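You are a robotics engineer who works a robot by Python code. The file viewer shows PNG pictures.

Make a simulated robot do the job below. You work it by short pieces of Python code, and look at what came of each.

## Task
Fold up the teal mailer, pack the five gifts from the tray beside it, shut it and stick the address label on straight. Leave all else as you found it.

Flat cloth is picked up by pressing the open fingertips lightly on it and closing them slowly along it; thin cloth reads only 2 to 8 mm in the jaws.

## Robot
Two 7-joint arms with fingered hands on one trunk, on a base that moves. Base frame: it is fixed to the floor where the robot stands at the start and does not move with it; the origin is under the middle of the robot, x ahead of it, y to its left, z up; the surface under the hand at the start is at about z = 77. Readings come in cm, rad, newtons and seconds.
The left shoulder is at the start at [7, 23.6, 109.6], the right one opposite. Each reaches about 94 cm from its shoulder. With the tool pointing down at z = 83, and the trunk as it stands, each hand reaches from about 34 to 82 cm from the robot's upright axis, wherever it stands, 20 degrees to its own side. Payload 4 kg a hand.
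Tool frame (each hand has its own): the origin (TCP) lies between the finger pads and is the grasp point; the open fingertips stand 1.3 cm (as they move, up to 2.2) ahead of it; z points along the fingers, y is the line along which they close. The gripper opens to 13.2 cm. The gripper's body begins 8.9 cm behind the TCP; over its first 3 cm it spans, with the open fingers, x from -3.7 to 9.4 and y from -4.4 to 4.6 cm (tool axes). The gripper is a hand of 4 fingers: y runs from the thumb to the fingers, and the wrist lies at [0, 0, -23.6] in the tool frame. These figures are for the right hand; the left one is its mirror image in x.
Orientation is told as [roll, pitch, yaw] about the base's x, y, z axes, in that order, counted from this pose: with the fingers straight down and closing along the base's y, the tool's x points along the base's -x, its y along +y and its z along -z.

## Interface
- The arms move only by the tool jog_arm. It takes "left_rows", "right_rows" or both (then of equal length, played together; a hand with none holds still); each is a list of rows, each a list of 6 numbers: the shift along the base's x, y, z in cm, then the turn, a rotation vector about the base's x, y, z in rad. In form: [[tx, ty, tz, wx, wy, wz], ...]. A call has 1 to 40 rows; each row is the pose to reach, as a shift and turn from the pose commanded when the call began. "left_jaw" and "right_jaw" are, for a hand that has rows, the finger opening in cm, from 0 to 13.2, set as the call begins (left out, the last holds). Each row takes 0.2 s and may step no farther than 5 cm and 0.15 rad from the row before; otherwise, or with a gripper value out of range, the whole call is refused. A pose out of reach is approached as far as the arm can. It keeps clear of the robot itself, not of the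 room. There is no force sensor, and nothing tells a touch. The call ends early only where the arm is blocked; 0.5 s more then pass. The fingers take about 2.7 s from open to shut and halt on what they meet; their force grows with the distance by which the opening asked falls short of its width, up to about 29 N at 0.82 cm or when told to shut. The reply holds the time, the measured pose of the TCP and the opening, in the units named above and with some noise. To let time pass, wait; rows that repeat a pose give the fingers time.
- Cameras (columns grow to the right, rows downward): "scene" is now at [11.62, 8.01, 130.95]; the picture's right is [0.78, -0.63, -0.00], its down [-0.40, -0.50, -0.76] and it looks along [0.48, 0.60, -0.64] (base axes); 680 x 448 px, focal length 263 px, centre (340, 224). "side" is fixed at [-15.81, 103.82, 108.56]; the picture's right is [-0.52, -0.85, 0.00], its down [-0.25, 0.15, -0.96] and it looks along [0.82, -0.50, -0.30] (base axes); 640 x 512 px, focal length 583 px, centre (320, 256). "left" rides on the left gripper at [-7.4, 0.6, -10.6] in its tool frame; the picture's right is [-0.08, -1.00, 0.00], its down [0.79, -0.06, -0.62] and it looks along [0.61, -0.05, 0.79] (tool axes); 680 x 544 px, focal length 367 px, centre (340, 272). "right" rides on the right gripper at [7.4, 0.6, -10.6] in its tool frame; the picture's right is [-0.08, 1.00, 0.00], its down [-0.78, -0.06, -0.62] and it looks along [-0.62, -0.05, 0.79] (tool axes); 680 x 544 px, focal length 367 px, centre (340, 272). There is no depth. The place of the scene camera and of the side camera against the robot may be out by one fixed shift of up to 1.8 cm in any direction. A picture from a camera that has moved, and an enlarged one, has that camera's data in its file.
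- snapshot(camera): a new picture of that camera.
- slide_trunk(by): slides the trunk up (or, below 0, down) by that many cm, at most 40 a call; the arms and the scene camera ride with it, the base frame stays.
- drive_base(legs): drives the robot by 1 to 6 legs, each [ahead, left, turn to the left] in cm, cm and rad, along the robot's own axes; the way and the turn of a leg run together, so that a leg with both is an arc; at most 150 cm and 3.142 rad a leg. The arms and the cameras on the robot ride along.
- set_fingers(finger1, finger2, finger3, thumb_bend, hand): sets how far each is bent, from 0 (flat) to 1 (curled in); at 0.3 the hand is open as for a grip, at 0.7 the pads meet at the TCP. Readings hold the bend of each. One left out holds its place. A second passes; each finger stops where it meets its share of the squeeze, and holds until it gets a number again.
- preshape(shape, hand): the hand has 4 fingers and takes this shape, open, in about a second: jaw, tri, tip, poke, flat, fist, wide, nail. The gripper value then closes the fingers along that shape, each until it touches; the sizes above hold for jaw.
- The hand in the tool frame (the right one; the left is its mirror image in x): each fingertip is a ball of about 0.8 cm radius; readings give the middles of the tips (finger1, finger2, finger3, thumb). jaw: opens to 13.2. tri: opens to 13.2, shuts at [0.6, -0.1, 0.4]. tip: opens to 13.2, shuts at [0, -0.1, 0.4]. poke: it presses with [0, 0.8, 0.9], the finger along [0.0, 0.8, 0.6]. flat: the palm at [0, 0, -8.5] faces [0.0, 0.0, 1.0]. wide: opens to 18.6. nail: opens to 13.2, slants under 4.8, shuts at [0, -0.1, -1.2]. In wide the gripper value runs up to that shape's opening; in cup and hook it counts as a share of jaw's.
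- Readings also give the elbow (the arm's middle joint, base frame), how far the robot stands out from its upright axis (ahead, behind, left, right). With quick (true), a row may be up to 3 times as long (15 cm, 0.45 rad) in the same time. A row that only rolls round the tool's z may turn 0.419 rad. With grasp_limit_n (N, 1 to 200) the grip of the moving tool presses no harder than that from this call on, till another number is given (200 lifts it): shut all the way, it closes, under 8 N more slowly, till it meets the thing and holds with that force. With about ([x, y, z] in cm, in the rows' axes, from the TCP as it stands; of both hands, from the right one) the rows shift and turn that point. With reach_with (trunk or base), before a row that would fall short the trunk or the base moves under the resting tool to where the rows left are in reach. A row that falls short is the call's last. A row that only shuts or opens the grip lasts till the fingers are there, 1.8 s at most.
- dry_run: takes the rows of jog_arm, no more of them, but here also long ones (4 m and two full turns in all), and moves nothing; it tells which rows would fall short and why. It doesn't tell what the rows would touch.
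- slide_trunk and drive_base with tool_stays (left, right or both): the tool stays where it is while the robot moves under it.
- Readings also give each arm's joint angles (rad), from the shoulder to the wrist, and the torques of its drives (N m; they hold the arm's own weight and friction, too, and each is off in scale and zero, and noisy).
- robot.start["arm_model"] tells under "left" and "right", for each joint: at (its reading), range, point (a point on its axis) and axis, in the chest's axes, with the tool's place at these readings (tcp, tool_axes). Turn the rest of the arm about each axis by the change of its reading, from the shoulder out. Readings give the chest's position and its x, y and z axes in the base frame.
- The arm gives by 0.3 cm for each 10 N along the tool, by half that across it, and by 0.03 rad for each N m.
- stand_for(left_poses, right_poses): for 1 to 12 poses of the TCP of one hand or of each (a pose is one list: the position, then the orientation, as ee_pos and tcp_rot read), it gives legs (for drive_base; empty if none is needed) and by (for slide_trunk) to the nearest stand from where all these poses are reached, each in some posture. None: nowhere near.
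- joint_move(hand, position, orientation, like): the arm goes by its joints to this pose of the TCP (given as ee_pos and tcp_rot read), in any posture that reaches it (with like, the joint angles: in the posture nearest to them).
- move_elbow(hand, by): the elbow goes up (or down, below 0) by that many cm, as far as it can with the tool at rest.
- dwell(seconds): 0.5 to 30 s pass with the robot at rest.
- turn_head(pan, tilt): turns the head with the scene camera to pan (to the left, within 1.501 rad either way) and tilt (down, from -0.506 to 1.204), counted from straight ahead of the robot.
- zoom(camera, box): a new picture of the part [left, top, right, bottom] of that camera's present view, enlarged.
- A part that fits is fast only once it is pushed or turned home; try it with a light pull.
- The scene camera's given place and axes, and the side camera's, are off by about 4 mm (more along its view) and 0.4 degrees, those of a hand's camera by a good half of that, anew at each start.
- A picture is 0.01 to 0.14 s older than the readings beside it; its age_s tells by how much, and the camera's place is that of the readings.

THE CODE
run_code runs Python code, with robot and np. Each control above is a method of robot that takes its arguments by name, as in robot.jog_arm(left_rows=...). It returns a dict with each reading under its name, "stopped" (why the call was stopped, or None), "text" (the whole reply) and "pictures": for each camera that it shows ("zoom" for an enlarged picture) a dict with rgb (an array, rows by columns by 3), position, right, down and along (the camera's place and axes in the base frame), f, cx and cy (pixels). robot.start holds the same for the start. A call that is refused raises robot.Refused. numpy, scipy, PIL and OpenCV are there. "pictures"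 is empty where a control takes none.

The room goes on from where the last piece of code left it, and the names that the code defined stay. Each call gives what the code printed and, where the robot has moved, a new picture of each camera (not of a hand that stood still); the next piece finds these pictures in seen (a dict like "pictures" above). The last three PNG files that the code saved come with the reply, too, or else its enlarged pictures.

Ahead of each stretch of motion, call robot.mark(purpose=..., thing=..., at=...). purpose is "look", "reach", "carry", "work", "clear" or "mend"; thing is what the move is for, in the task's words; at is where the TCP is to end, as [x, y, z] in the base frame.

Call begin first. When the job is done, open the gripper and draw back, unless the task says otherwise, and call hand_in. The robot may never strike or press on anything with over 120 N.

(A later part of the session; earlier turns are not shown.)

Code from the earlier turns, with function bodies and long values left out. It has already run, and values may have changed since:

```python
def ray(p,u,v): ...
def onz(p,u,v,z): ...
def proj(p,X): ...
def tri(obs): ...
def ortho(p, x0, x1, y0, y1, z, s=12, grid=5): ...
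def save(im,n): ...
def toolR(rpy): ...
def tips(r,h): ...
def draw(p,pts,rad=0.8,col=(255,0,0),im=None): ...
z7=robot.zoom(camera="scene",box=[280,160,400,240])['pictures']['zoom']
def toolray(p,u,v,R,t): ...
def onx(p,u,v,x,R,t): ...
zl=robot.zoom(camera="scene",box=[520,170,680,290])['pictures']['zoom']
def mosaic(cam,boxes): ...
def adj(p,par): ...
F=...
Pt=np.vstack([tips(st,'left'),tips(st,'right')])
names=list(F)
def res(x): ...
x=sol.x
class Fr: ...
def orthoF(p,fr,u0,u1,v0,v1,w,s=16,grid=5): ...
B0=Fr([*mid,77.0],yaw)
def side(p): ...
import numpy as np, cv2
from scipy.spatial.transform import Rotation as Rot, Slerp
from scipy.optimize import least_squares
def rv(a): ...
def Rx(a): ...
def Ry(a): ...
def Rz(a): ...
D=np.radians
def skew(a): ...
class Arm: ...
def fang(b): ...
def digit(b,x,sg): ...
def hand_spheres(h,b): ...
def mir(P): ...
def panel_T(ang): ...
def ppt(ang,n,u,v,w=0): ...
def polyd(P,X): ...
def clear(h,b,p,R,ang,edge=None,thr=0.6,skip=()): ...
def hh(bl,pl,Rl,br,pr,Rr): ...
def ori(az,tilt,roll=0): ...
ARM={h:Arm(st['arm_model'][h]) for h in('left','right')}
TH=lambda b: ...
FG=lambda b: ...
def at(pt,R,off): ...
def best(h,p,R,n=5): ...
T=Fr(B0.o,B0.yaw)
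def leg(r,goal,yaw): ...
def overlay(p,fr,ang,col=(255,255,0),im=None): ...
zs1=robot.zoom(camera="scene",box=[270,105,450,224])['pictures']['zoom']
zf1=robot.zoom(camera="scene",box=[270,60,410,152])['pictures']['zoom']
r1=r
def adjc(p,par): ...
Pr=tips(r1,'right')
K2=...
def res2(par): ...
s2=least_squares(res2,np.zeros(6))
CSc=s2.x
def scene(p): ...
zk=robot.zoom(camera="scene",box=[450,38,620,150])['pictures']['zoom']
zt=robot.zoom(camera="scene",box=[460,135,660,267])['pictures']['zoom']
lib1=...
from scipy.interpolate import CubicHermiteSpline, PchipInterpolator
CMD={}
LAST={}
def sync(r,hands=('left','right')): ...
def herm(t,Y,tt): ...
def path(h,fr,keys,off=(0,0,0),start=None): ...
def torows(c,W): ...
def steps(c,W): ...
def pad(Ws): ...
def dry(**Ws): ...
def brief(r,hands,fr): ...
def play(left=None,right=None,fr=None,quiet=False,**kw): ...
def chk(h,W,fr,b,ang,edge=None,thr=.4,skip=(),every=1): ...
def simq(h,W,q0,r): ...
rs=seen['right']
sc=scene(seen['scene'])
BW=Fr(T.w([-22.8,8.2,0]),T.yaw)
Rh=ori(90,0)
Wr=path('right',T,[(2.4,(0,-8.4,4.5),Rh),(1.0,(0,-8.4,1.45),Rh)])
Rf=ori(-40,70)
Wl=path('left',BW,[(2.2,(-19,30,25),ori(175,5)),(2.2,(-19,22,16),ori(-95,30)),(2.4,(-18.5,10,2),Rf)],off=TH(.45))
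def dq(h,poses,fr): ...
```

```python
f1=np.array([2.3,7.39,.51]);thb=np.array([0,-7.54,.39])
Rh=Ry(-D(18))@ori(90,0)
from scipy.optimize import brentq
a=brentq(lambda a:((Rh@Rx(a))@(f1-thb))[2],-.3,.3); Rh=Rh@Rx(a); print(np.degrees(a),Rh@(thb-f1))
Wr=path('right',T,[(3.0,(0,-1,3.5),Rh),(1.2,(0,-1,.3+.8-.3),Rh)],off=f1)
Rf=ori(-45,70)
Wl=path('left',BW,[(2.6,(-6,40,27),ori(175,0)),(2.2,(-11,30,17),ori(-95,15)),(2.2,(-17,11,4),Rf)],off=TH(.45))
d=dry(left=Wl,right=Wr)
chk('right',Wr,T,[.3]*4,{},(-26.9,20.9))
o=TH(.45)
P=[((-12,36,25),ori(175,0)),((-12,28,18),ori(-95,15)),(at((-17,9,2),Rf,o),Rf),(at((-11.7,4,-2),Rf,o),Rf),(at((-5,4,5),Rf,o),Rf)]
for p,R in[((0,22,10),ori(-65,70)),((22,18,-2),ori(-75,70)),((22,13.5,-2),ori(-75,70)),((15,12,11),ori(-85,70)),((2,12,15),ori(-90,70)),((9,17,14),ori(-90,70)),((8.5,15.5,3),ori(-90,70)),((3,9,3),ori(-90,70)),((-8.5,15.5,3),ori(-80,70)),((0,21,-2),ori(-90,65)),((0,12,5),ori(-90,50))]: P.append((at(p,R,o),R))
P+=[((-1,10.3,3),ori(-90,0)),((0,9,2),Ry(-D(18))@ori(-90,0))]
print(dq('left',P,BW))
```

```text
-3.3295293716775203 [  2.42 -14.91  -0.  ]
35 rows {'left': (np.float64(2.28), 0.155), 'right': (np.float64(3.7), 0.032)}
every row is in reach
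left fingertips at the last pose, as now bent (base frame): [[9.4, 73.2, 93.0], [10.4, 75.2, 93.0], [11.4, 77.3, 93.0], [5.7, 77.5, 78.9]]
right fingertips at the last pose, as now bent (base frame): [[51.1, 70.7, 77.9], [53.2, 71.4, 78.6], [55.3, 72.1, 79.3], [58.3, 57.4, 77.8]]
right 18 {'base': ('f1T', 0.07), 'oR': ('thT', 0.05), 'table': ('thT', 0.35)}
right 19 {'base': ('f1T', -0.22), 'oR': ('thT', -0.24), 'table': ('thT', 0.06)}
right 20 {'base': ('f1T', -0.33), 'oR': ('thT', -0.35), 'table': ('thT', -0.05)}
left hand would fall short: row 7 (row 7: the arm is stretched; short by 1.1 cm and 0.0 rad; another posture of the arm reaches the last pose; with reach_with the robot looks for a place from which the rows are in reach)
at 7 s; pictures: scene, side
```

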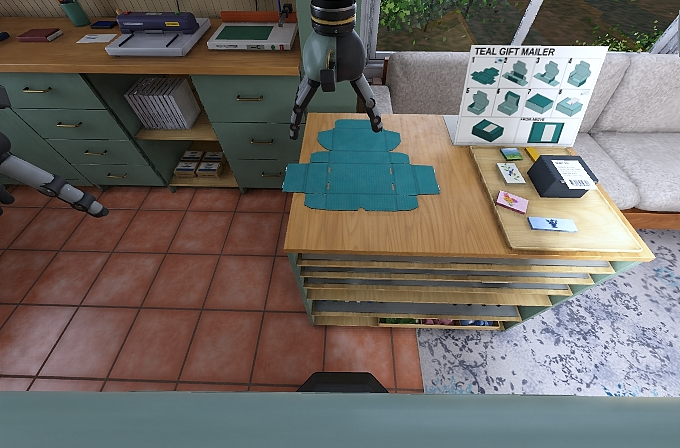

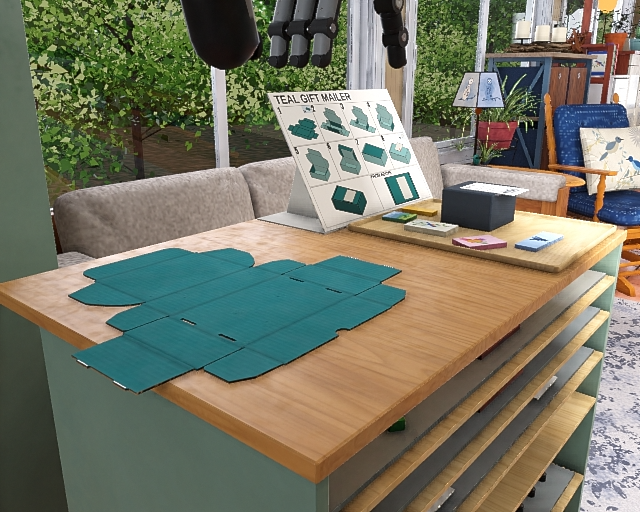

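```python
Wr=path('right',T,[(3.4,(0,-1,3.5),Rh),(1.4,(0,-1,.3+.8-.3),Rh)],off=f1)
Wl=path('left',BW,[(2.4,(-7,40,28),ori(160,0)),(2.4,(-9,35,21),ori(-120,5))],off=TH(.45))
print(steps(CMD['left'],Wl))
def mark(purpose,thing,W): robot.mark(purpose=purpose,thing=thing,at=[float(v) for v in W[-1][0]])
mark("reach","teal mailer",Wr)
r=play(left=Wl,right=Wr)
```

```text
(np.float64(1.52), 0.155)
Traceback (most recent call last):
  File "code20", line 7, in <module>
    r=play(left=Wl,right=Wr)
AssertionError: ('left', np.float64(1.52), 0.155)
at 7 s; pictures: none, as the robot has not moved
```

```python
Wr=path('right',T,[(3.8,(0,-1,3.5),Rh),(1.4,(0,-1,.3+.8-.3),Rh)],off=f1)
Wl=path('left',BW,[(2.6,(-7,40,28),ori(165,0)),(2.6,(-9,35,21),ori(-120,5))],off=TH(.45))
print(steps(CMD['left'],Wl))
mark("reach","teal mailer",Wr)
r=play(left=Wl,right=Wr)
```

```text
(np.float64(1.35), 0.134)
clock 13.4
left tcp [-34.47  38.74  22.59] err [-0.19 -0.16  0.16] rot err [-0.14  0.08 -0.08] w 13.17 [0.3, 0.3, 0.3, 0.3]
   tips [[-40.18, 33.42, 22.81], [-38.29, 32.32, 22.72], [-36.22, 31.13, 22.74], [-30.71, 45.34, 21.53]] 
   q [-0.375, 2.234, 0.4, 2.178, -1.105, 0.534, 0.442] tq [11.4, 7.89, 8.31, -1.45, -0.09, 0.27, -0.05]
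right tcp [ 2.19 -8.44  1.85] err [ 0.03 -0.03  0.26] rot err [-0.44 -0.11  0.18] w 13.19 [0.3, 0.3, 0.3, 0.3]
   tips [[0.01, -1.05, 1.0], [2.17, -0.96, 1.65], [4.32, -1.03, 2.42], [2.38, -16.09, 1.19]] 
   q [1.583, 0.138, -2.175, 0.785, -0.852, 0.23, 0.833] tq [20.98, 0.1, 2.68, -5.43, 0.1, 0.23, 0.05]
at 13 s; pictures: scene, right, left, side
```

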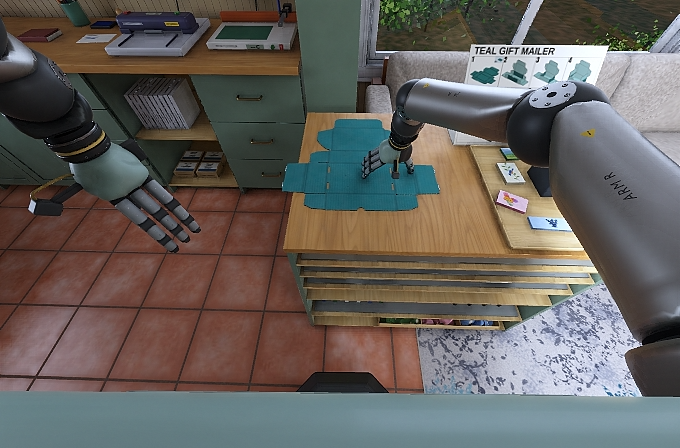

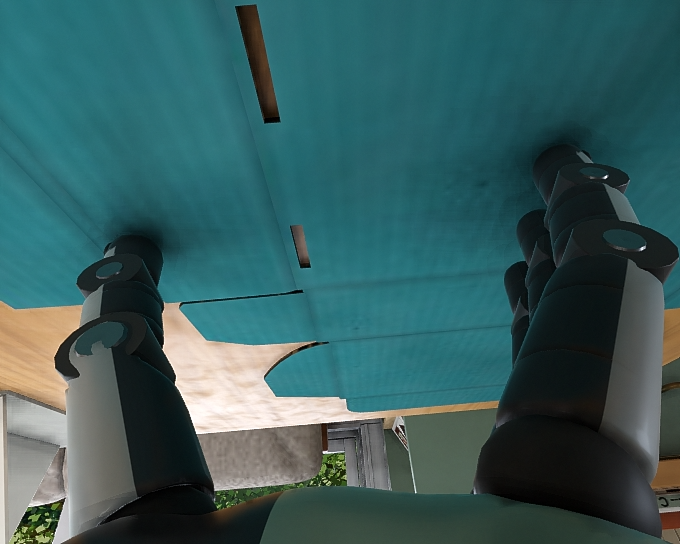

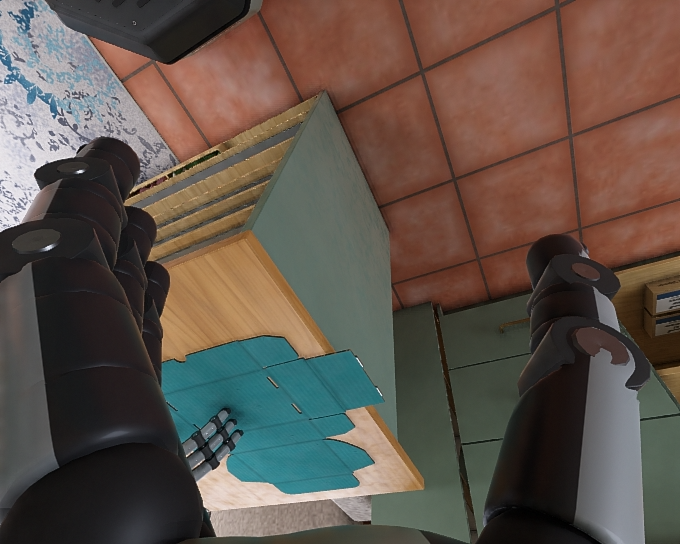

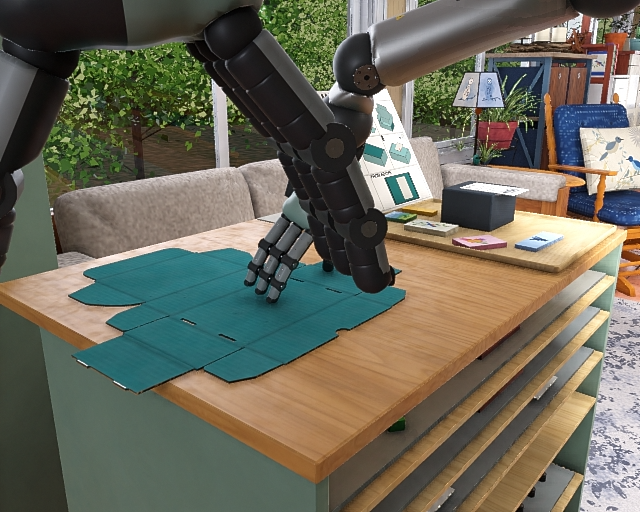

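```python
BW=Fr(T.w([-23.1,8.6,0]),T.yaw)
Wr=path('right',BW,[(4.0,(0,-1,.8),Rh)],off=f1)
Wl=path('left',BW,[(4.0,(-17.5,11,3),Rf)],off=TH(.45))
d=dry(left=Wl,right=Wr)
if 'every row' in d['text']:
    mark("carry","teal mailer",Wr)
    r=robot.set_fingers(hand='left',finger1=.95,finger2=.95,finger3=.95,thumb_bend=.45); print(r['left_fingertips'],r['left_bend'],[digit(.95,0,1)[3],TH(.45)])
    r=play(left=Wl,right=Wr,fr=BW)
    z=robot.zoom(camera="scene",box=[240,130,440,290])['pictures']['zoom']
    save(overlay(scene(z),BW,{}),'a.png')
```

```text
20 rows {'left': (np.float64(1.84), 0.125), 'right': (np.float64(1.84), 0.0)}
every row is in reach
left fingertips at the last pose, as now bent (base frame): [[8.5, 73.3, 92.0], [9.5, 75.4, 92.0], [10.5, 77.4, 92.0], [4.9, 77.7, 77.9]]
right fingertips at the last pose, as now bent (base frame): [[26.5, 71.3, 77.9], [28.6, 72.0, 78.6], [30.6, 72.8, 79.3], [33.6, 57.9, 77.9]]
[[-2.31, 2.05, 0.95], [-0.01, 2.07, 0.86], [2.31, 2.16, 0.88], [-0.03, -6.37, 0.38]] [0.61, 0.61, 0.61, 0.39] [array([ 0.  , -2.19, -1.86]), array([ 0.  , -5.07,  0.99])]
clock 19.2
left tcp [-17.09  10.37   8.3 ] err [-0.16 -0.06  0.19] rot err [-0.01 -0.01 -0.07] w 3.15 [0.95, 0.95, 0.95, 0.41]
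   tips [[-21.52, 11.6, 7.6], [-19.91, 13.23, 7.51], [-18.33, 14.79, 7.56], [-18.09, 11.41, 4.46]] 
   q [-0.822, 0.476, 0.246, 2.447, -0.702, -0.087, 0.443] tq [-1.31, 4.03, 4.48, 7.82, 0.76, 1.18, 0.0]
right tcp [ 2.32 -8.51  1.77] err [ 0.16 -0.1   0.18] rot err [-0.33 -0.22  0.27] w 13.09 [0.3, 0.3, 0.3, 0.31]
   tips [[0.07, -1.12, 0.83], [2.28, -1.03, 1.58], [4.43, -1.1, 2.36], [2.53, -16.1, 1.06]] 
   q [1.66, 0.318, -2.039, 1.799, -1.033, -0.326, 1.445] tq [14.29, -0.76, 5.23, -0.8, 0.3, 1.07, 0.15]
at 19 s; pictures: scene, right, left, side, a.png
```

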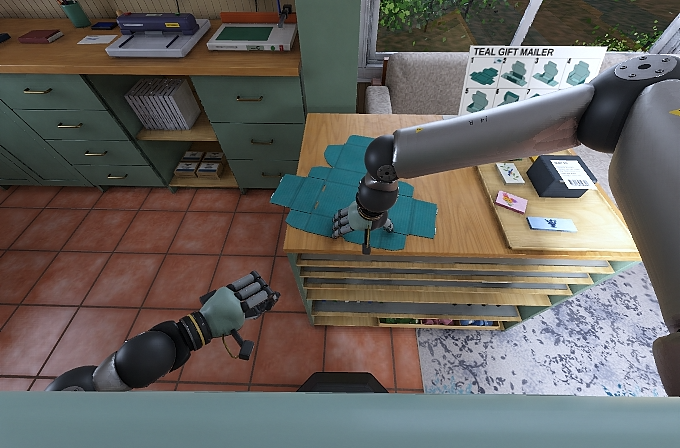

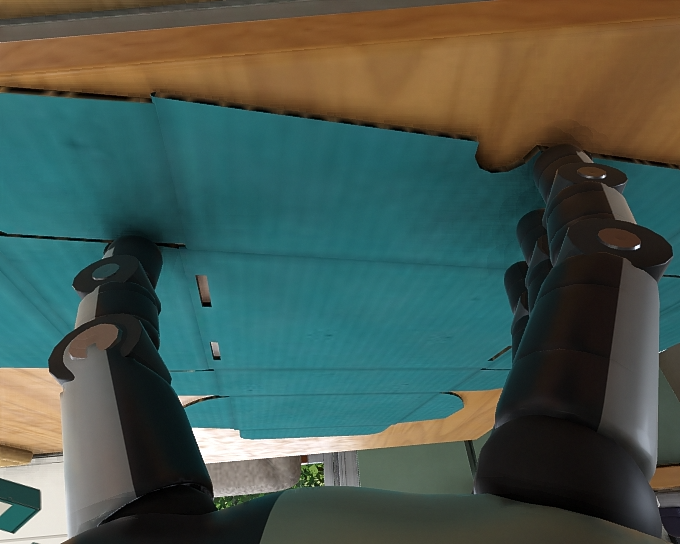

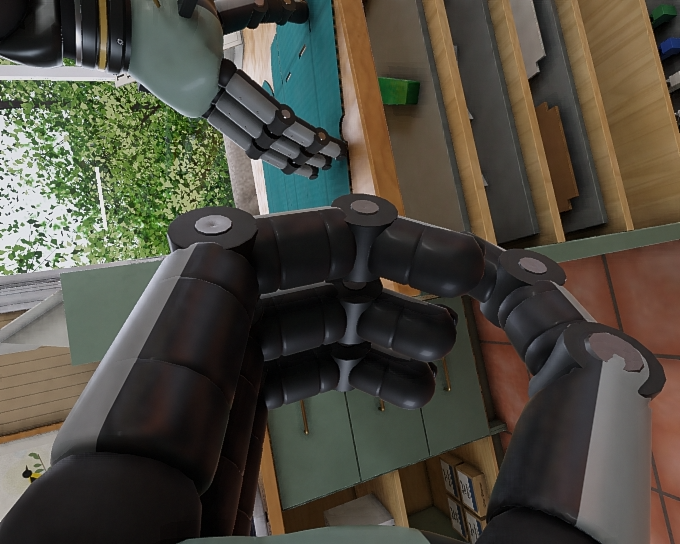

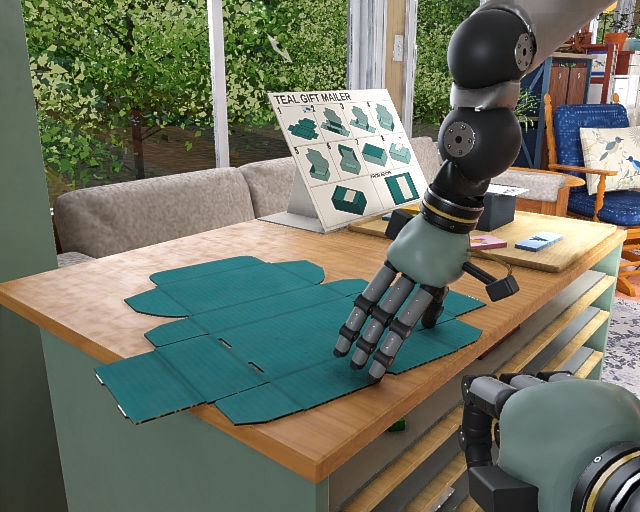

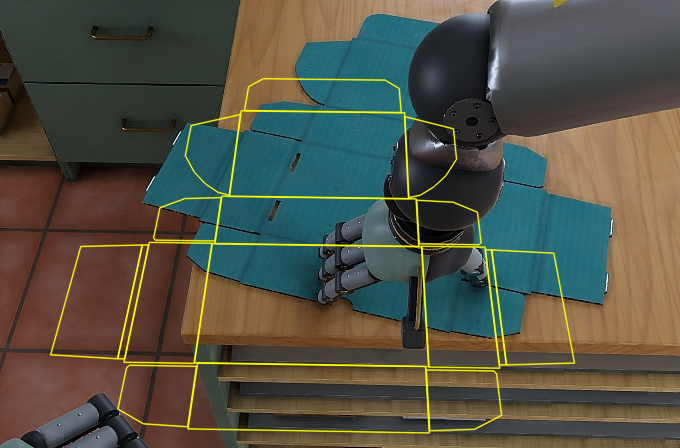

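```python
print(r['left_fingertips'],r['left_bend'],digit(.95,0,1),digit(.41,0,-1))
def fitB(obs,ang,fr0,free=(),w0=False):
    "obs: (pic,u,v,panel,(U,V,W))"
    def f(x):
        fr=Fr([x[0],x[1],77.0],x[2]);a=dict(ang);a.update({n:x[3+i] for i,n in enumerate(free)});o=[]
        for p,u,v,n,X in obs:
            oo,d=ray(p,u,v);o+=list(np.cross(fr.w(ppt(a,n,*X))-oo,d))
        return np.array(o)
    s=least_squares(f,np.r_[fr0.o[:2],fr0.yaw,[ang.get(n,0) for n in free]])
    a=dict(ang);a.update({n:round(float(s.x[3+i]),1) for i,n in enumerate(free)})
    fr=Fr([s.x[0],s.x[1],77.0],s.x[2]);print('fit',T.l(fr.o),round(np.degrees(fr.yaw-T.yaw),2),a,'res',np.linalg.norm(s.fun.reshape(-1,3),axis=1).round(2))
    return fr,a
zz=scene(z); sd=side(seen['side'])
B1,_=fitB([(zz,143,203,'iL',(-6.3,24.25,.15)),(zz,187,124,'iL',(6.3,24.25,.15)),(zz,603,302,'iR',(-6.3,-24.25,.15)),(zz,611,208,'iR',(6.3,-24.25,.15)),(zz,274,210,'base',(-3.62,10.15,.15)),(zz,295,162,'base',(3.62,10.15,.15)),(sd,137,420,'iL',(-6.3,24.25,.15)),(sd,95,369,'iL',(6.3,24.25,.15))],{},T)
save(overlay(zz,B1,{}),'a.png')
for P in[(-6.3,24.25),(6.3,24.25),(0,24.25),(0,21.5),(-6.6,17.95),(6.6,17.95)]: print(P,T.l(B1.w([*P,0])))
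```

```text
[[-2.27, -2.02, -3.52], [0.02, -2.11, -3.5], [2.24, -2.06, -3.51], [0.02, -4.1, -0.04]] [0.95, 0.95, 0.95, 0.41] [[ 0.    3.   -9.  ]
 [ 0.    2.79 -3.9 ]
 [ 0.    0.21 -2.01]
 [ 0.   -2.19 -1.86]] [[ 0.   -3.17 -9.1 ]
 [ 0.   -5.62 -4.63]
 [ 0.   -6.08 -1.46]
 [ 0.   -5.75  0.92]]
fit [-10.68   2.4    0.  ] -14.19 {} res [0.02 0.08 0.08 0.12 0.22 0.14 0.38 0.1 ]
(-6.3, 24.25) [-10.85  27.46   0.  ]
(6.3, 24.25) [ 1.37 24.37  0.  ]
(0, 24.25) [-4.74 25.91  0.  ]
(0, 21.5) [-5.41 23.25  0.  ]
(-6.6, 17.95) [-12.68  21.42   0.  ]
(6.6, 17.95) [ 0.12 18.19  0.  ]
at 19 s; pictures: a.png
```

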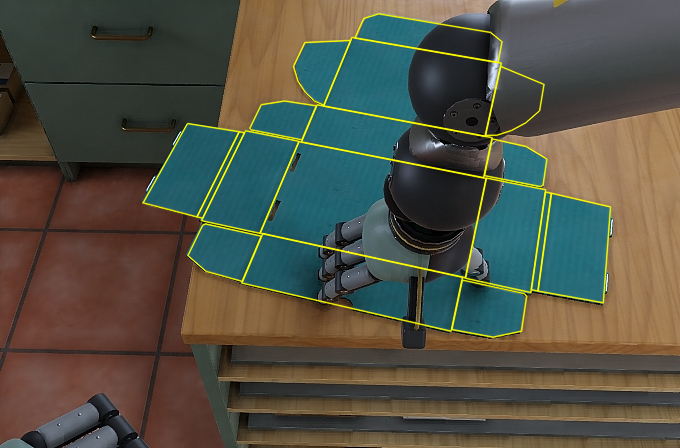

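```python
Lp=seen['left'];Rl=toolR(r['left_tcp_rot']); pl=np.array(r['left_ee_pos'])
for n,(u,v),xx in [('th_pip',(615,350),-1.2),('th_dip',(533,265),-1.2),('f_pip',(212,226),-3.4),('f_dip',(365,207),-3.4)]:
    print(n,onx(Lp,u,v,xx,Rl,pl))
zq=robot.zoom(camera="scene",box=[190,255,300,365])['pictures']['zoom']
zq2=robot.zoom(camera="side",box=[440,352,640,512])['pictures']['zoom']
save(draw(scene(zq),tips(r,'left')),'a.png');save(draw(side(zq2),tips(r,'left')),'b.png');save(draw(Lp,tips(r,'left')),'c.png')
```

```text
th_pip [-1.2  -6.47 -4.9 ]
th_dip [-1.2  -5.88 -1.65]
f_pip [-3.4   2.73 -4.16]
f_dip [-3.4  -0.43 -2.89]
at 19 s; pictures: a.png, b.png, c.png
```

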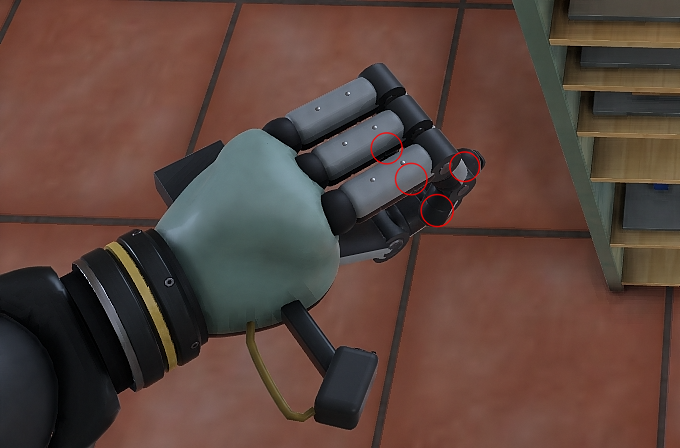

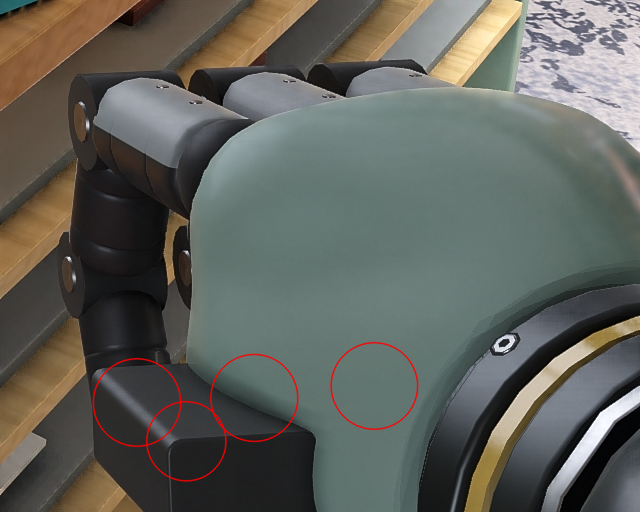

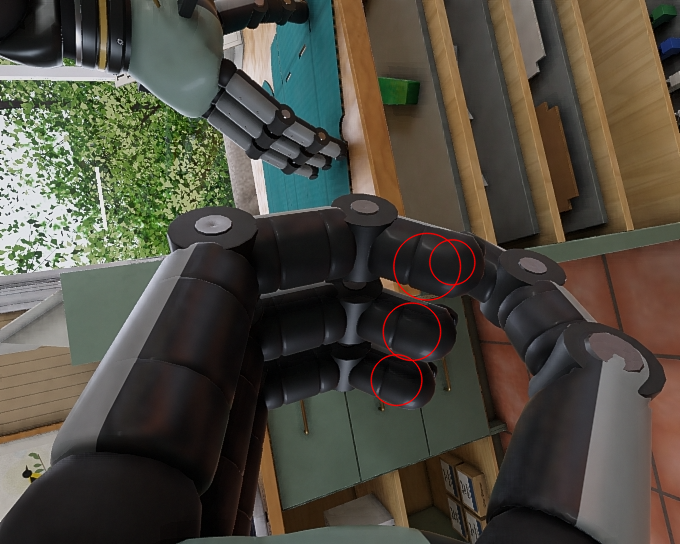

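```python
Rg=ori(-60,90); gp=T.l(B1.w([-2.3,21.4,0])); gp[2]=0.3; print(gp)
zg=Rg[:,2]
Wl=path('left',T,[(2.0,gp-zg*13+[-3,0,.6],ori(-57,86)),(.8,gp-zg*7,Rg),(1.0,gp-zg*.45,Rg)])
Wr=path('right',BW,[(1.0,(0,-1,3.6),Rh)],off=f1)
# the drag that follows
def carry(h,A,Bf,dur,start=None,dz=0):
    p0,Rs=start or CMD[h]; n=int(round(dur/.2)); W=[]
    for i in range(1,n+1):
        s=i/n;s=s*s*(3-2*s);f=Fr(A.o+(Bf.o-A.o)*s+[0,0,dz*s],A.yaw+(Bf.yaw-A.yaw)*s)
        W.append((f.w(A.l(p0)),f.R@A.R.T@Rs))
    return W
Wd=carry('left',B1,BW,3.0,start=Wl[-1])
d=dry(left=Wl+Wd,right=Wr)
chk('left',Wl,B1,[.55]*4,{},None,thr=.8,skip=()) if False else None
for i,(p,R) in enumerate(Wl+Wd):
    S,N=hand_spheres('left',[.55]*4);X=T.l(S[:,:3]@R.T+p)
    q=np.c_[-26.9-X[:,0],X[:,1]-20.9,X[:,2]];dd=np.linalg.norm(np.maximum(q,0),axis=1)-S[:,3]
    if dd.min()<2: print(i,N[dd.argmin()],dd.min().round(1))
```

```text
[-7.67 23.71  0.3 ]
34 rows {'left': (np.float64(4.07), 0.047), 'right': (np.float64(0.83), 0.0)}
every row is in reach
left fingertips at the last pose, as now bent (base frame): [[12.5, 91.5, 75.3], [13.6, 93.6, 75.3], [14.6, 95.6, 75.3], [16.7, 92.0, 73.3]]
right fingertips at the last pose, as now bent (base frame): [[26.5, 71.3, 80.6], [28.6, 72.0, 81.4], [30.6, 72.8, 82.1], [33.6, 57.9, 80.7]]
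17 thT 2.0
18 thT 1.6
19 thT 1.7
20 thT 1.9
at 19 s; pictures: scene, side
```

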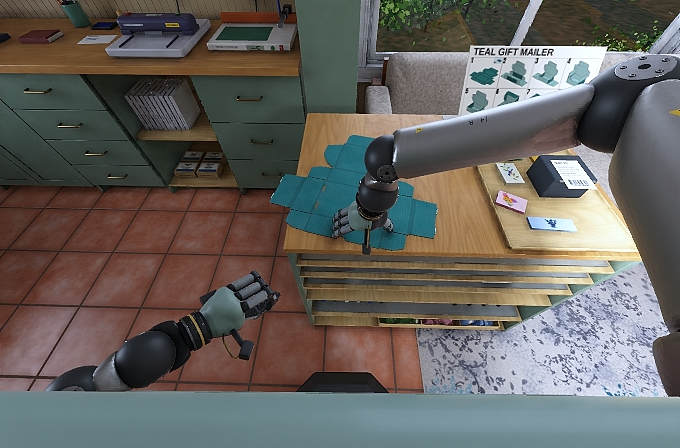

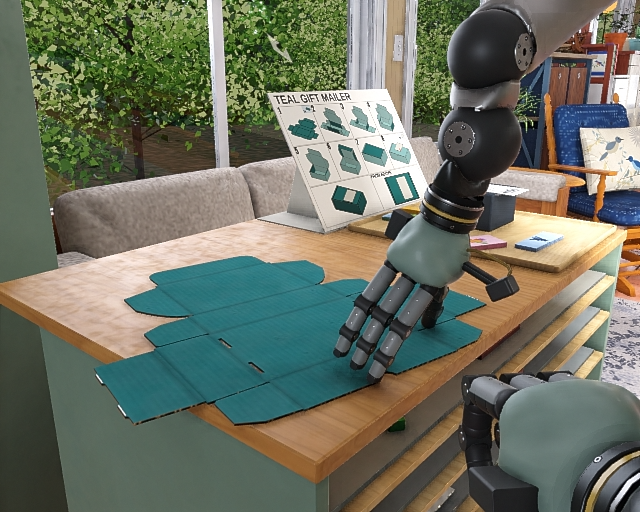

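```python
mark("mend","teal mailer",Wl)
r=play(left=Wl,right=Wr,left_jaw=4.0)
print(r['left_fingertips'])
z=robot.zoom(camera="side",box=[40,300,260,476])['pictures']['zoom']
save(overlay(side(z),B1,{}),'a.png')
```

```text
clock 24.2
left tcp [-7.99 24.01  0.57] err [-0.1  -0.09  0.27] rot err [-0.03  0.25 -0.02] w 4.04 [0.58, 0.58, 0.58, 0.58]
   tips [[-9.66, 22.42, 3.29], [-7.7, 23.54, 3.28], [-5.7, 24.84, 3.29], [-7.82, 23.75, -2.36]] 
   q [0.639, 0.525, -0.634, 0.696, -0.89, 0.88, 0.133] tq [17.09, 5.81, 6.17, 5.63, 0.17, 1.59, -0.05]
right tcp [-21.    -0.02   4.23] err [-0.06 -0.21 -0.16] rot err [-0.12  0.07  0.23] w 13.18 [0.3, 0.3, 0.3, 0.3]
   tips [[-23.13, 7.4, 3.48], [-21.03, 7.46, 4.07], [-18.87, 7.39, 4.84], [-20.77, -7.47, 3.36]] 
   q [1.721, 0.333, -2.026, 1.855, -1.065, -0.288, 1.487] tq [18.49, 0.66, 6.75, -2.42, -0.12, 0.01, 0.02]
[[-2.25, 2.71, 0.54], [0.01, 2.71, 0.55], [2.39, 2.73, 0.42], [0.03, -2.93, 0.32]]
at 24 s; pictures: scene, right, left, side, a.png
```

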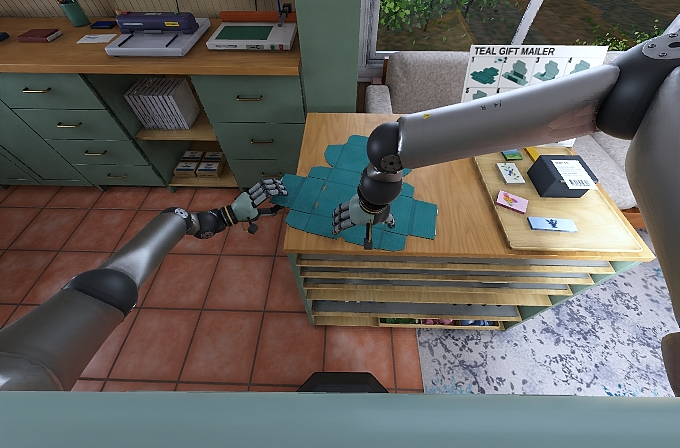

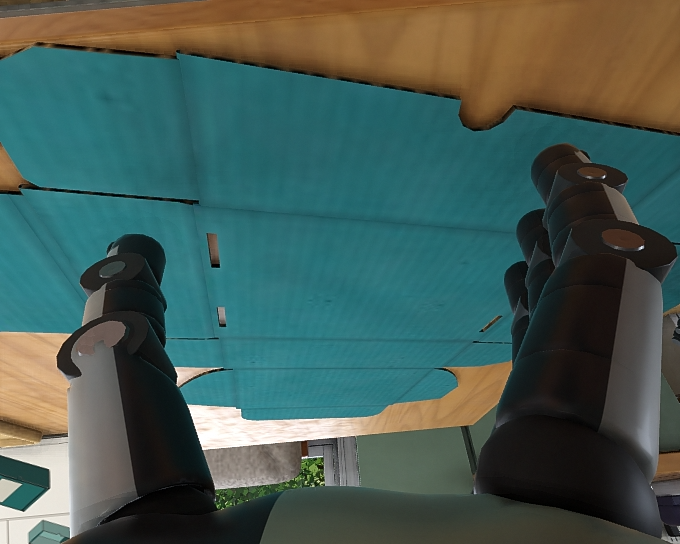

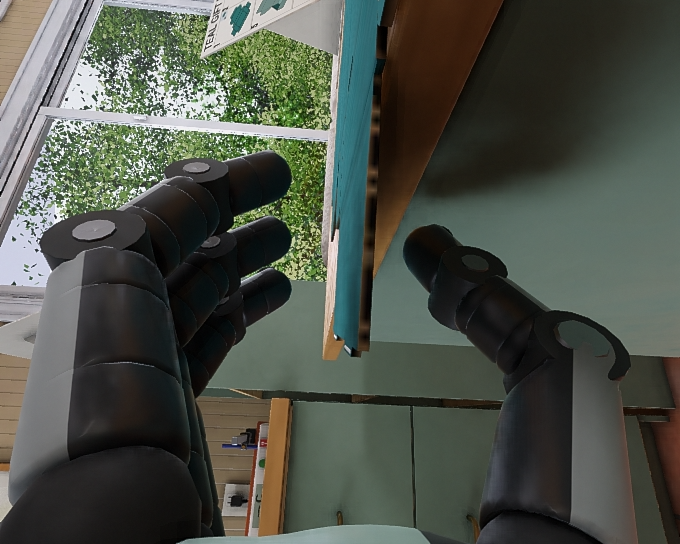

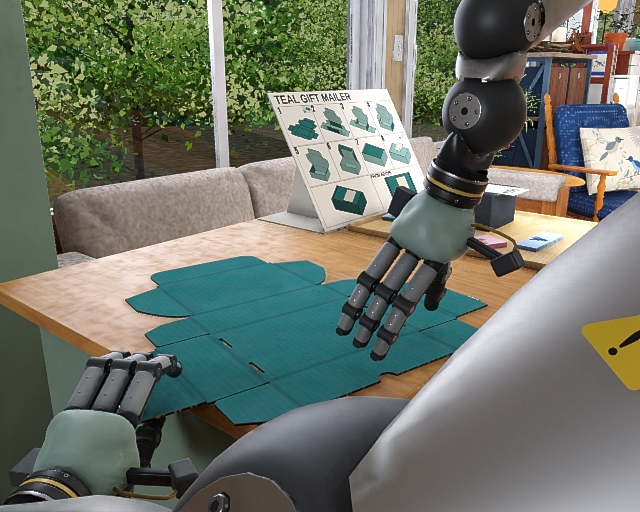

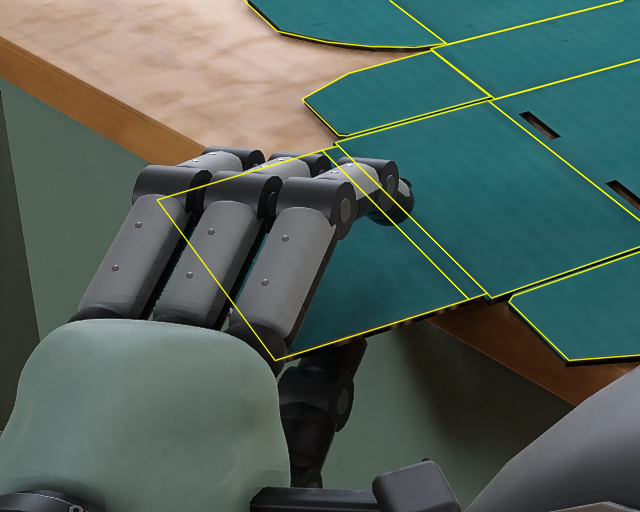

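```python
for n,(u,v),xx in [('th_pip',(585,338),-1.2),('th_dip',(474,262),-1.2),('f_pip',(95,232),-3.4),('f_dip',(198,167),-3.4)]:
    print(n,onx(seen['left'],u,v,xx,toolR(r['left_tcp_rot']),np.array(r['left_ee_pos'])))
def bias(h,d): CMD[h]=(CMD[h][0]+T.R@np.array(d,float),CMD[h][1])
bias('left',(-.15,-.1,.2)); bias('right',(-.03,-.15,-.12))
p=CMD['left'][0].copy();p[2]=77.33
mark("mend","teal mailer",[(p,0)])
r=play(left=[(p,CMD['left'][1])]*6,left_jaw=0.0,grasp_limit_n=18)
if r['left_width']<0.8:
    Wd=carry('left',B1,BW,3.0)
    mark("carry","teal mailer",Wd)
    r=play(left=Wd,fr=BW)
z=robot.zoom(camera="scene",box=[220,150,440,300])['pictures']['zoom']
save(overlay(scene(z),BW,{}),'a.png')
```

```text
th_pip [-1.2  -5.89 -4.79]
th_dip [-1.2  -4.04 -1.98]
f_pip [-3.4   4.57 -4.91]
f_dip [-3.4   3.67 -1.71]
clock 25.9
left tcp [-7.99 24.05  0.26] err [ 0.05  0.05 -0.07] rot err [-0.07  0.22 -0.08] w 0.55 [0.69, 0.69, 0.69, 0.69]
   tips [[-9.73, 22.48, 1.24], [-7.75, 23.55, 1.32], [-5.71, 24.83, 1.26], [-7.83, 23.71, -0.89]] 
   q [0.648, 0.522, -0.649, 0.681, -0.887, 0.892, 0.131] tq [17.41, 5.58, 6.4, 5.53, 0.15, 1.52, -0.04]
clock 29.9
left tcp [-2.82 21.42  0.14] err [-0.09 -0.17 -0.19] rot err [-0.05 -0.05 -0.18] w 0.08 [0.71, 0.7, 0.7, 0.71]
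   tips [[-4.18, 19.55, 0.82], [-2.43, 20.97, 0.91], [-0.83, 22.67, 0.9], [-2.6, 21.23, -0.65]] 
   q [-0.291, 0.571, 0.086, 1.58, -0.742, 0.59, 0.239] tq [5.5, 7.91, 6.35, 6.78, 0.45, 1.35, -0.1]
at 30 s; pictures: scene, left, side, a.png
```

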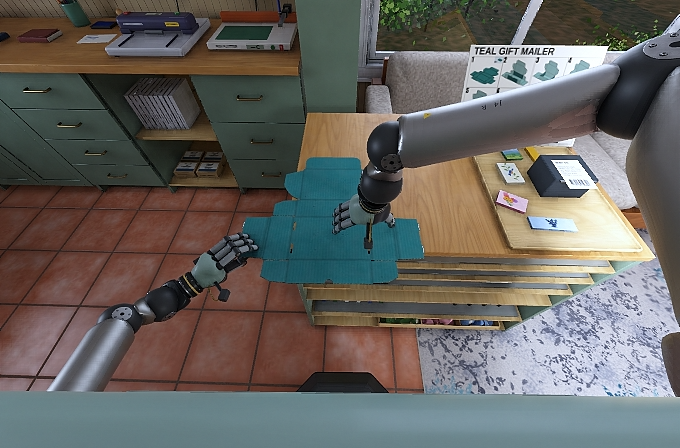

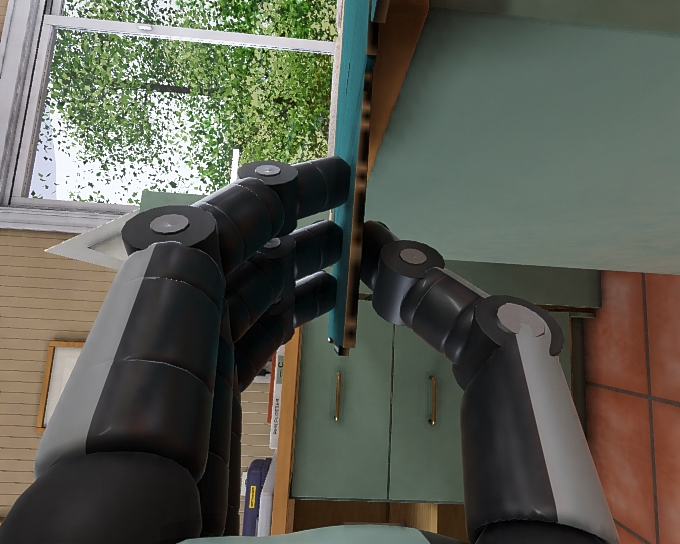

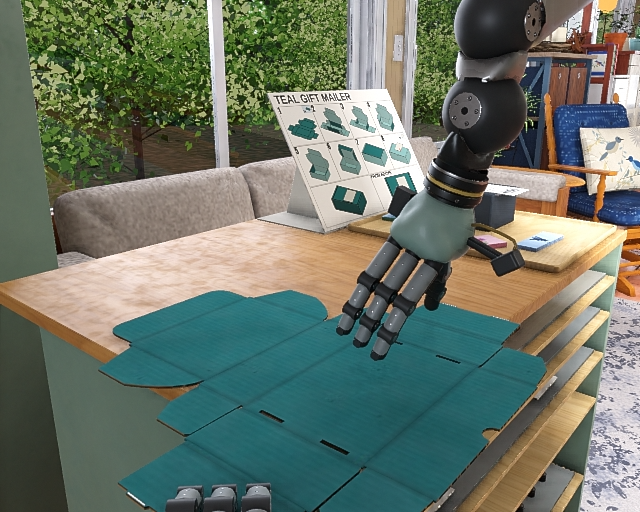

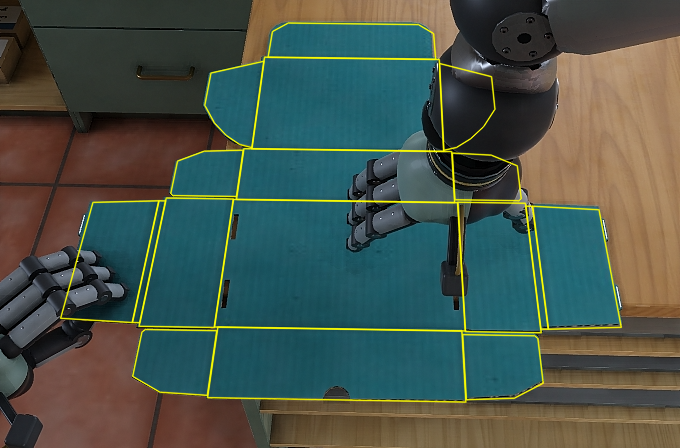

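```python
for n,(u,v),xx in [('th_pip',(522,320),-1.2),('th_dip',(412,256),-1.2),('f_pip',(170,224),-3.4),('f_dip',(268,170),-3.4)]:
    print(n,onx(seen['left'],u,v,xx,toolR(r['left_tcp_rot']),np.array(r['left_ee_pos'])))
lib2=r'''
JW=[0,4,13.2]
JF=np.array([[(3,-9.3),(3.6,-4.6),(2.3,-1.55),(.8,.5)],[(3,-9.3),(4.57,-4.8),(3.67,-1.71),(2.72,.5)],[(3,-9.3),(5.92,-4.9),(7.06,-1.9),(7.42,.5)]])
JT=np.array([[(-3.1,-9.3),(-4.9,-4.4),(-2.6,-1.7),(-.9,.38)],[(-3.1,-9.3),(-5.89,-4.79),(-4.04,-1.9),(-2.93,.35)],[(-3.1,-9.3),(-6.05,-4.77),(-7.27,-1.8),(-7.6,.38)]])
def jint(J,w): return np.array([[np.interp(w,JW,J[:,i,k]) for k in range(2)] for i in range(4)])
CURL=np.array([(3,-9.3),(2.73,-4.16),(-.43,-2.89),(-2.07,-3.5)])
HOOK=np.array([(-3.1,-9.3),(-6.47,-4.9),(-5.88,-1.7),(-4.1,-.04)])
def jaw(w): return [jint(JF,w)]*3+[jint(JT,w)]
def THJ(w): return np.r_[0,jint(JT,w)[3]]
def FJ(w,x=0): return np.r_[x,jint(JF,w)[3]]
def hand_spheres(h,b):
    if np.isscalar(b): b=jaw(b)
    m=1 if h=='right' else -1; S=[];N=[]
    for nm,J,x in zip(('f1','f2','f3','th'),b,(2.3*m,0,-2.3*m,0)):
        J=np.c_[np.full(4,x),J]
        for i,(n,r0,r1) in enumerate(((5,1.05,1.0),(3,.95,.95),(3,.85,.82))):
            for k in range(n): S.append([*(J[i]+(J[i+1]-J[i])*k/n),1.15 if k==0 else r0+(r1-r0)*k/n]);N.append(nm+'pmd'[i])
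        S.append([*J[3],.8]);N.append(nm+'T')
    for x in(-2,0,2):
        for y in(-2.8,0,2.8):
            for z in(-10.6,-12.8): S.append([x,y,z,1.8]);N.append('palm')
    for z in(-15,-17.5,-20,-23.6): S.append([0,0,z,3.6 if z>-21 else 4.5]);N.append('wrist')
    S.append([7.9*m,.6,-11.4,1.9]);N.append('cam');S.append([5*m,.6,-12,1.2]);N.append('cam')
    return np.array(S),N
def chk(h,W,fr,b,ang,edge=None,thr=.4,skip=(),every=1):
    for i,(p,R) in enumerate(W):
        if i%every: continue
        a=ang(i) if callable(ang) else ang; bb=b(i) if callable(b) else b
        c=clear(h,bb,fr.l(p),fr.R.T@R,a,edge,thr,skip)
        if c: print(h,i,c)
def hhmin(Wl,bl,Wr,br):
    Ws,n=pad({'l':Wl,'r':Wr}); return min([(hh(bl,*a,br,*b)[::-1],i) for i,(a,b) in enumerate(zip(Ws['l'],Ws['r']))])
'''
open('/workdir/lib2.py','w').write(lib2); exec(lib2)
zz=scene(z); sd=side(seen['side'])
B2,_=fitB([(zz,61,317,'iL',(-6.3,24.25,.15)),(zz,92,202,'iL',(6.3,24.25,.15)),(zz,621,325,'iR',(-6.3,-24.25,.15)),(zz,601,208,'iR',(6.3,-24.25,.15)),(zz,226,294,'base',(-3.62,10.15,.15)),(zz,235,226,'base',(3.62,10.15,.15)),(sd,334,447,'base',(-3.62,10.15,.15)),(sd,271,416,'base',(3.62,10.15,.15))],{},BW)
print(B2.l(onz(zz,640,316,77)),B2.l(onz(zz,250,3,77)),B2.l(onz(sd,0,283,77)))
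```

```text
th_pip [-1.2  -4.36 -4.08]
th_dip [-1.2  -1.97 -1.6 ]
f_pip [-3.4   3.77 -4.18]
f_dip [-3.4   2.29 -1.2 ]
fit [-22.97   8.61   0.  ] 0.13 {} res [0.06 0.09 0.04 0.23 0.1  0.12 0.05 0.04]
[ -5.18 -26.18   0.  ] [36.24 12.29  0.  ] [60.56 10.25  0.  ]
at 30 s; pictures: none, as the robot has not moved
```

```python
B=B2; EDGE=(-4.0,12.3)
Wr=path('right',B,[(1.0,(0,-1,.85),Rh)],off=f1)
o=THJ(8); Rf=ori(-46,78)
def fw(a,r_=4.8,v=4.5): return ppt({'front':a},'front',-6.9-r_,v,-.97)
cur=B.l(CMD['left'][0]+CMD['left'][1]@o)
Wl=[CMD['left']]*3+path('left',B,[(1.2,(-10.5,16,-4),ori(-46,85)),(1.2,(-11.7,5.2,-2.6),Rf)]+[(.5 if a==0 else .42,fw(a),Rf) for a in range(0,106,15)],off=o)
def angF(i):
    X=B.l(Wl[i][0]+Wl[i][1]@o); 
    if X[1]>6 or X[2]<-1: return {}
    return {'front':brentq(lambda a:(X-ppt({'front':a},'front',-6.9,0,-.97))@panel_T({'front':a})['front'][0][:,2],-20,140)}
d=dry(left=Wl,right=Wr)
chk('left',Wl,B,8,angF,EDGE,thr=.6,skip=('front',))
print(hhmin(Wl,8,Wr,13.2), clear('right',13.2,B.l(Wr[-1][0]),B.R.T@Wr[-1][1],{'front':105},thr=2),clear('right',13.2,B.l(Wr[-1][0]),B.R.T@Wr[-1][1],{'front':80},thr=2))
```

```text
33 rows {'left': (np.float64(2.38), 0.027), 'right': (np.float64(0.78), 0.001)}
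every row is in reach
left fingertips at the last pose, as now bent (base frame): [[18.8, 72.0, 87.5], [19.9, 74.0, 87.6], [21.0, 76.0, 87.6], [19.5, 74.2, 86.0]]
right fingertips at the last pose, as now bent (base frame): [[26.6, 71.5, 78.0], [28.7, 72.2, 78.7], [30.7, 73.0, 79.4], [33.8, 58.3, 78.0]]
((5.8, 'palm', 'f1T'), 31) {'base': ('f1T', -0.24), 'oR': ('thT', -0.24), 'sR': ('thT', 0.55), 'iR': ('thT', 1.15), 'table': ('thT', 0.06)} {'base': ('f1T', -0.24), 'front': ('cam', 1.6), 'oR': ('thT', -0.24), 'sR': ('thT', 0.55), 'iR': ('thT', 1.15), 'table': ('thT', 0.06)}
at 30 s; pictures: scene, side
```

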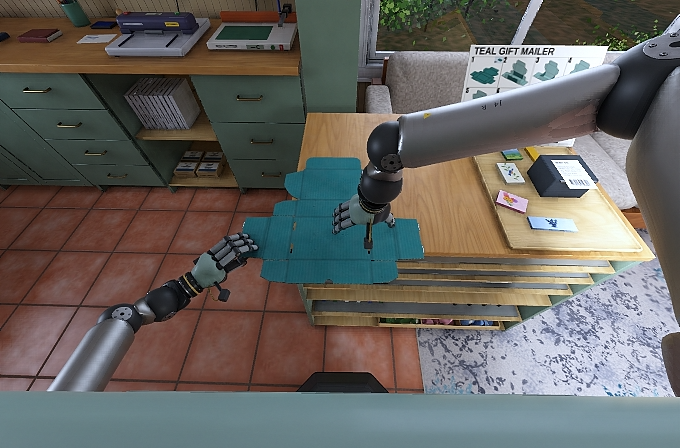

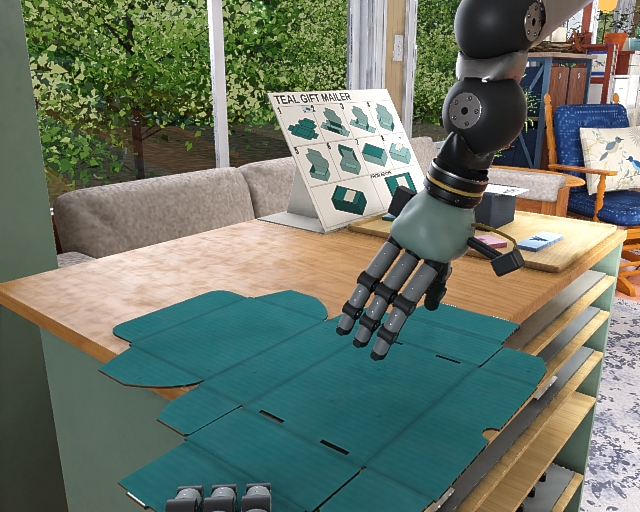

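```python
mark("work","teal mailer",Wl)
r=play(left=Wl,right=Wr,fr=B,left_jaw=8.0)
def look(ang,fr=None,sbox=[220,140,440,290],dbox=[120,230,620,512],n=''):
    global zsc,zsd
    fr=fr or B
    zsc=scene(robot.zoom(camera="scene",box=sbox)['pictures']['zoom']); zsd=side(robot.zoom(camera="side",box=dbox)['pictures']['zoom'])
    save(overlay(zsc,fr,ang),'a.png'); save(overlay(zsd,fr,ang),'b.png')
look({'front':105})
```

```text
clock 37.0
left tcp [-6.07  3.93 10.03] err [ 0.05 -0.08  0.06] rot err [0.26 0.09 0.06] w 7.81 [0.46, 0.46, 0.46, 0.47]
   tips [[-6.71, 1.27, 14.59], [-5.06, 2.85, 14.65], [-3.4, 4.47, 14.61], [-6.47, 4.39, 5.35]] 
   q [-0.382, 0.396, -0.03, 2.244, -0.677, -0.195, 0.436] tq [4.63, 2.99, 3.65, 7.8, 1.1, 1.34, -0.14]
right tcp [ 2.07 -8.5   1.84] err [-0.1  -0.09  0.2 ] rot err [-0.22 -0.16 -0.05] w 13.18 [0.31, 0.3, 0.3, 0.3]
   tips [[-0.02, -1.24, 0.96], [2.07, -1.02, 1.67], [4.22, -1.1, 2.44], [2.26, -15.95, 0.98]] 
   q [1.672, 0.321, -2.044, 1.812, -1.031, -0.319, 1.456] tq [15.85, -1.08, 5.65, -1.75, 0.06, 0.51, 0.11]
at 37 s; pictures: scene, right, left, side, a.png, b.png
```

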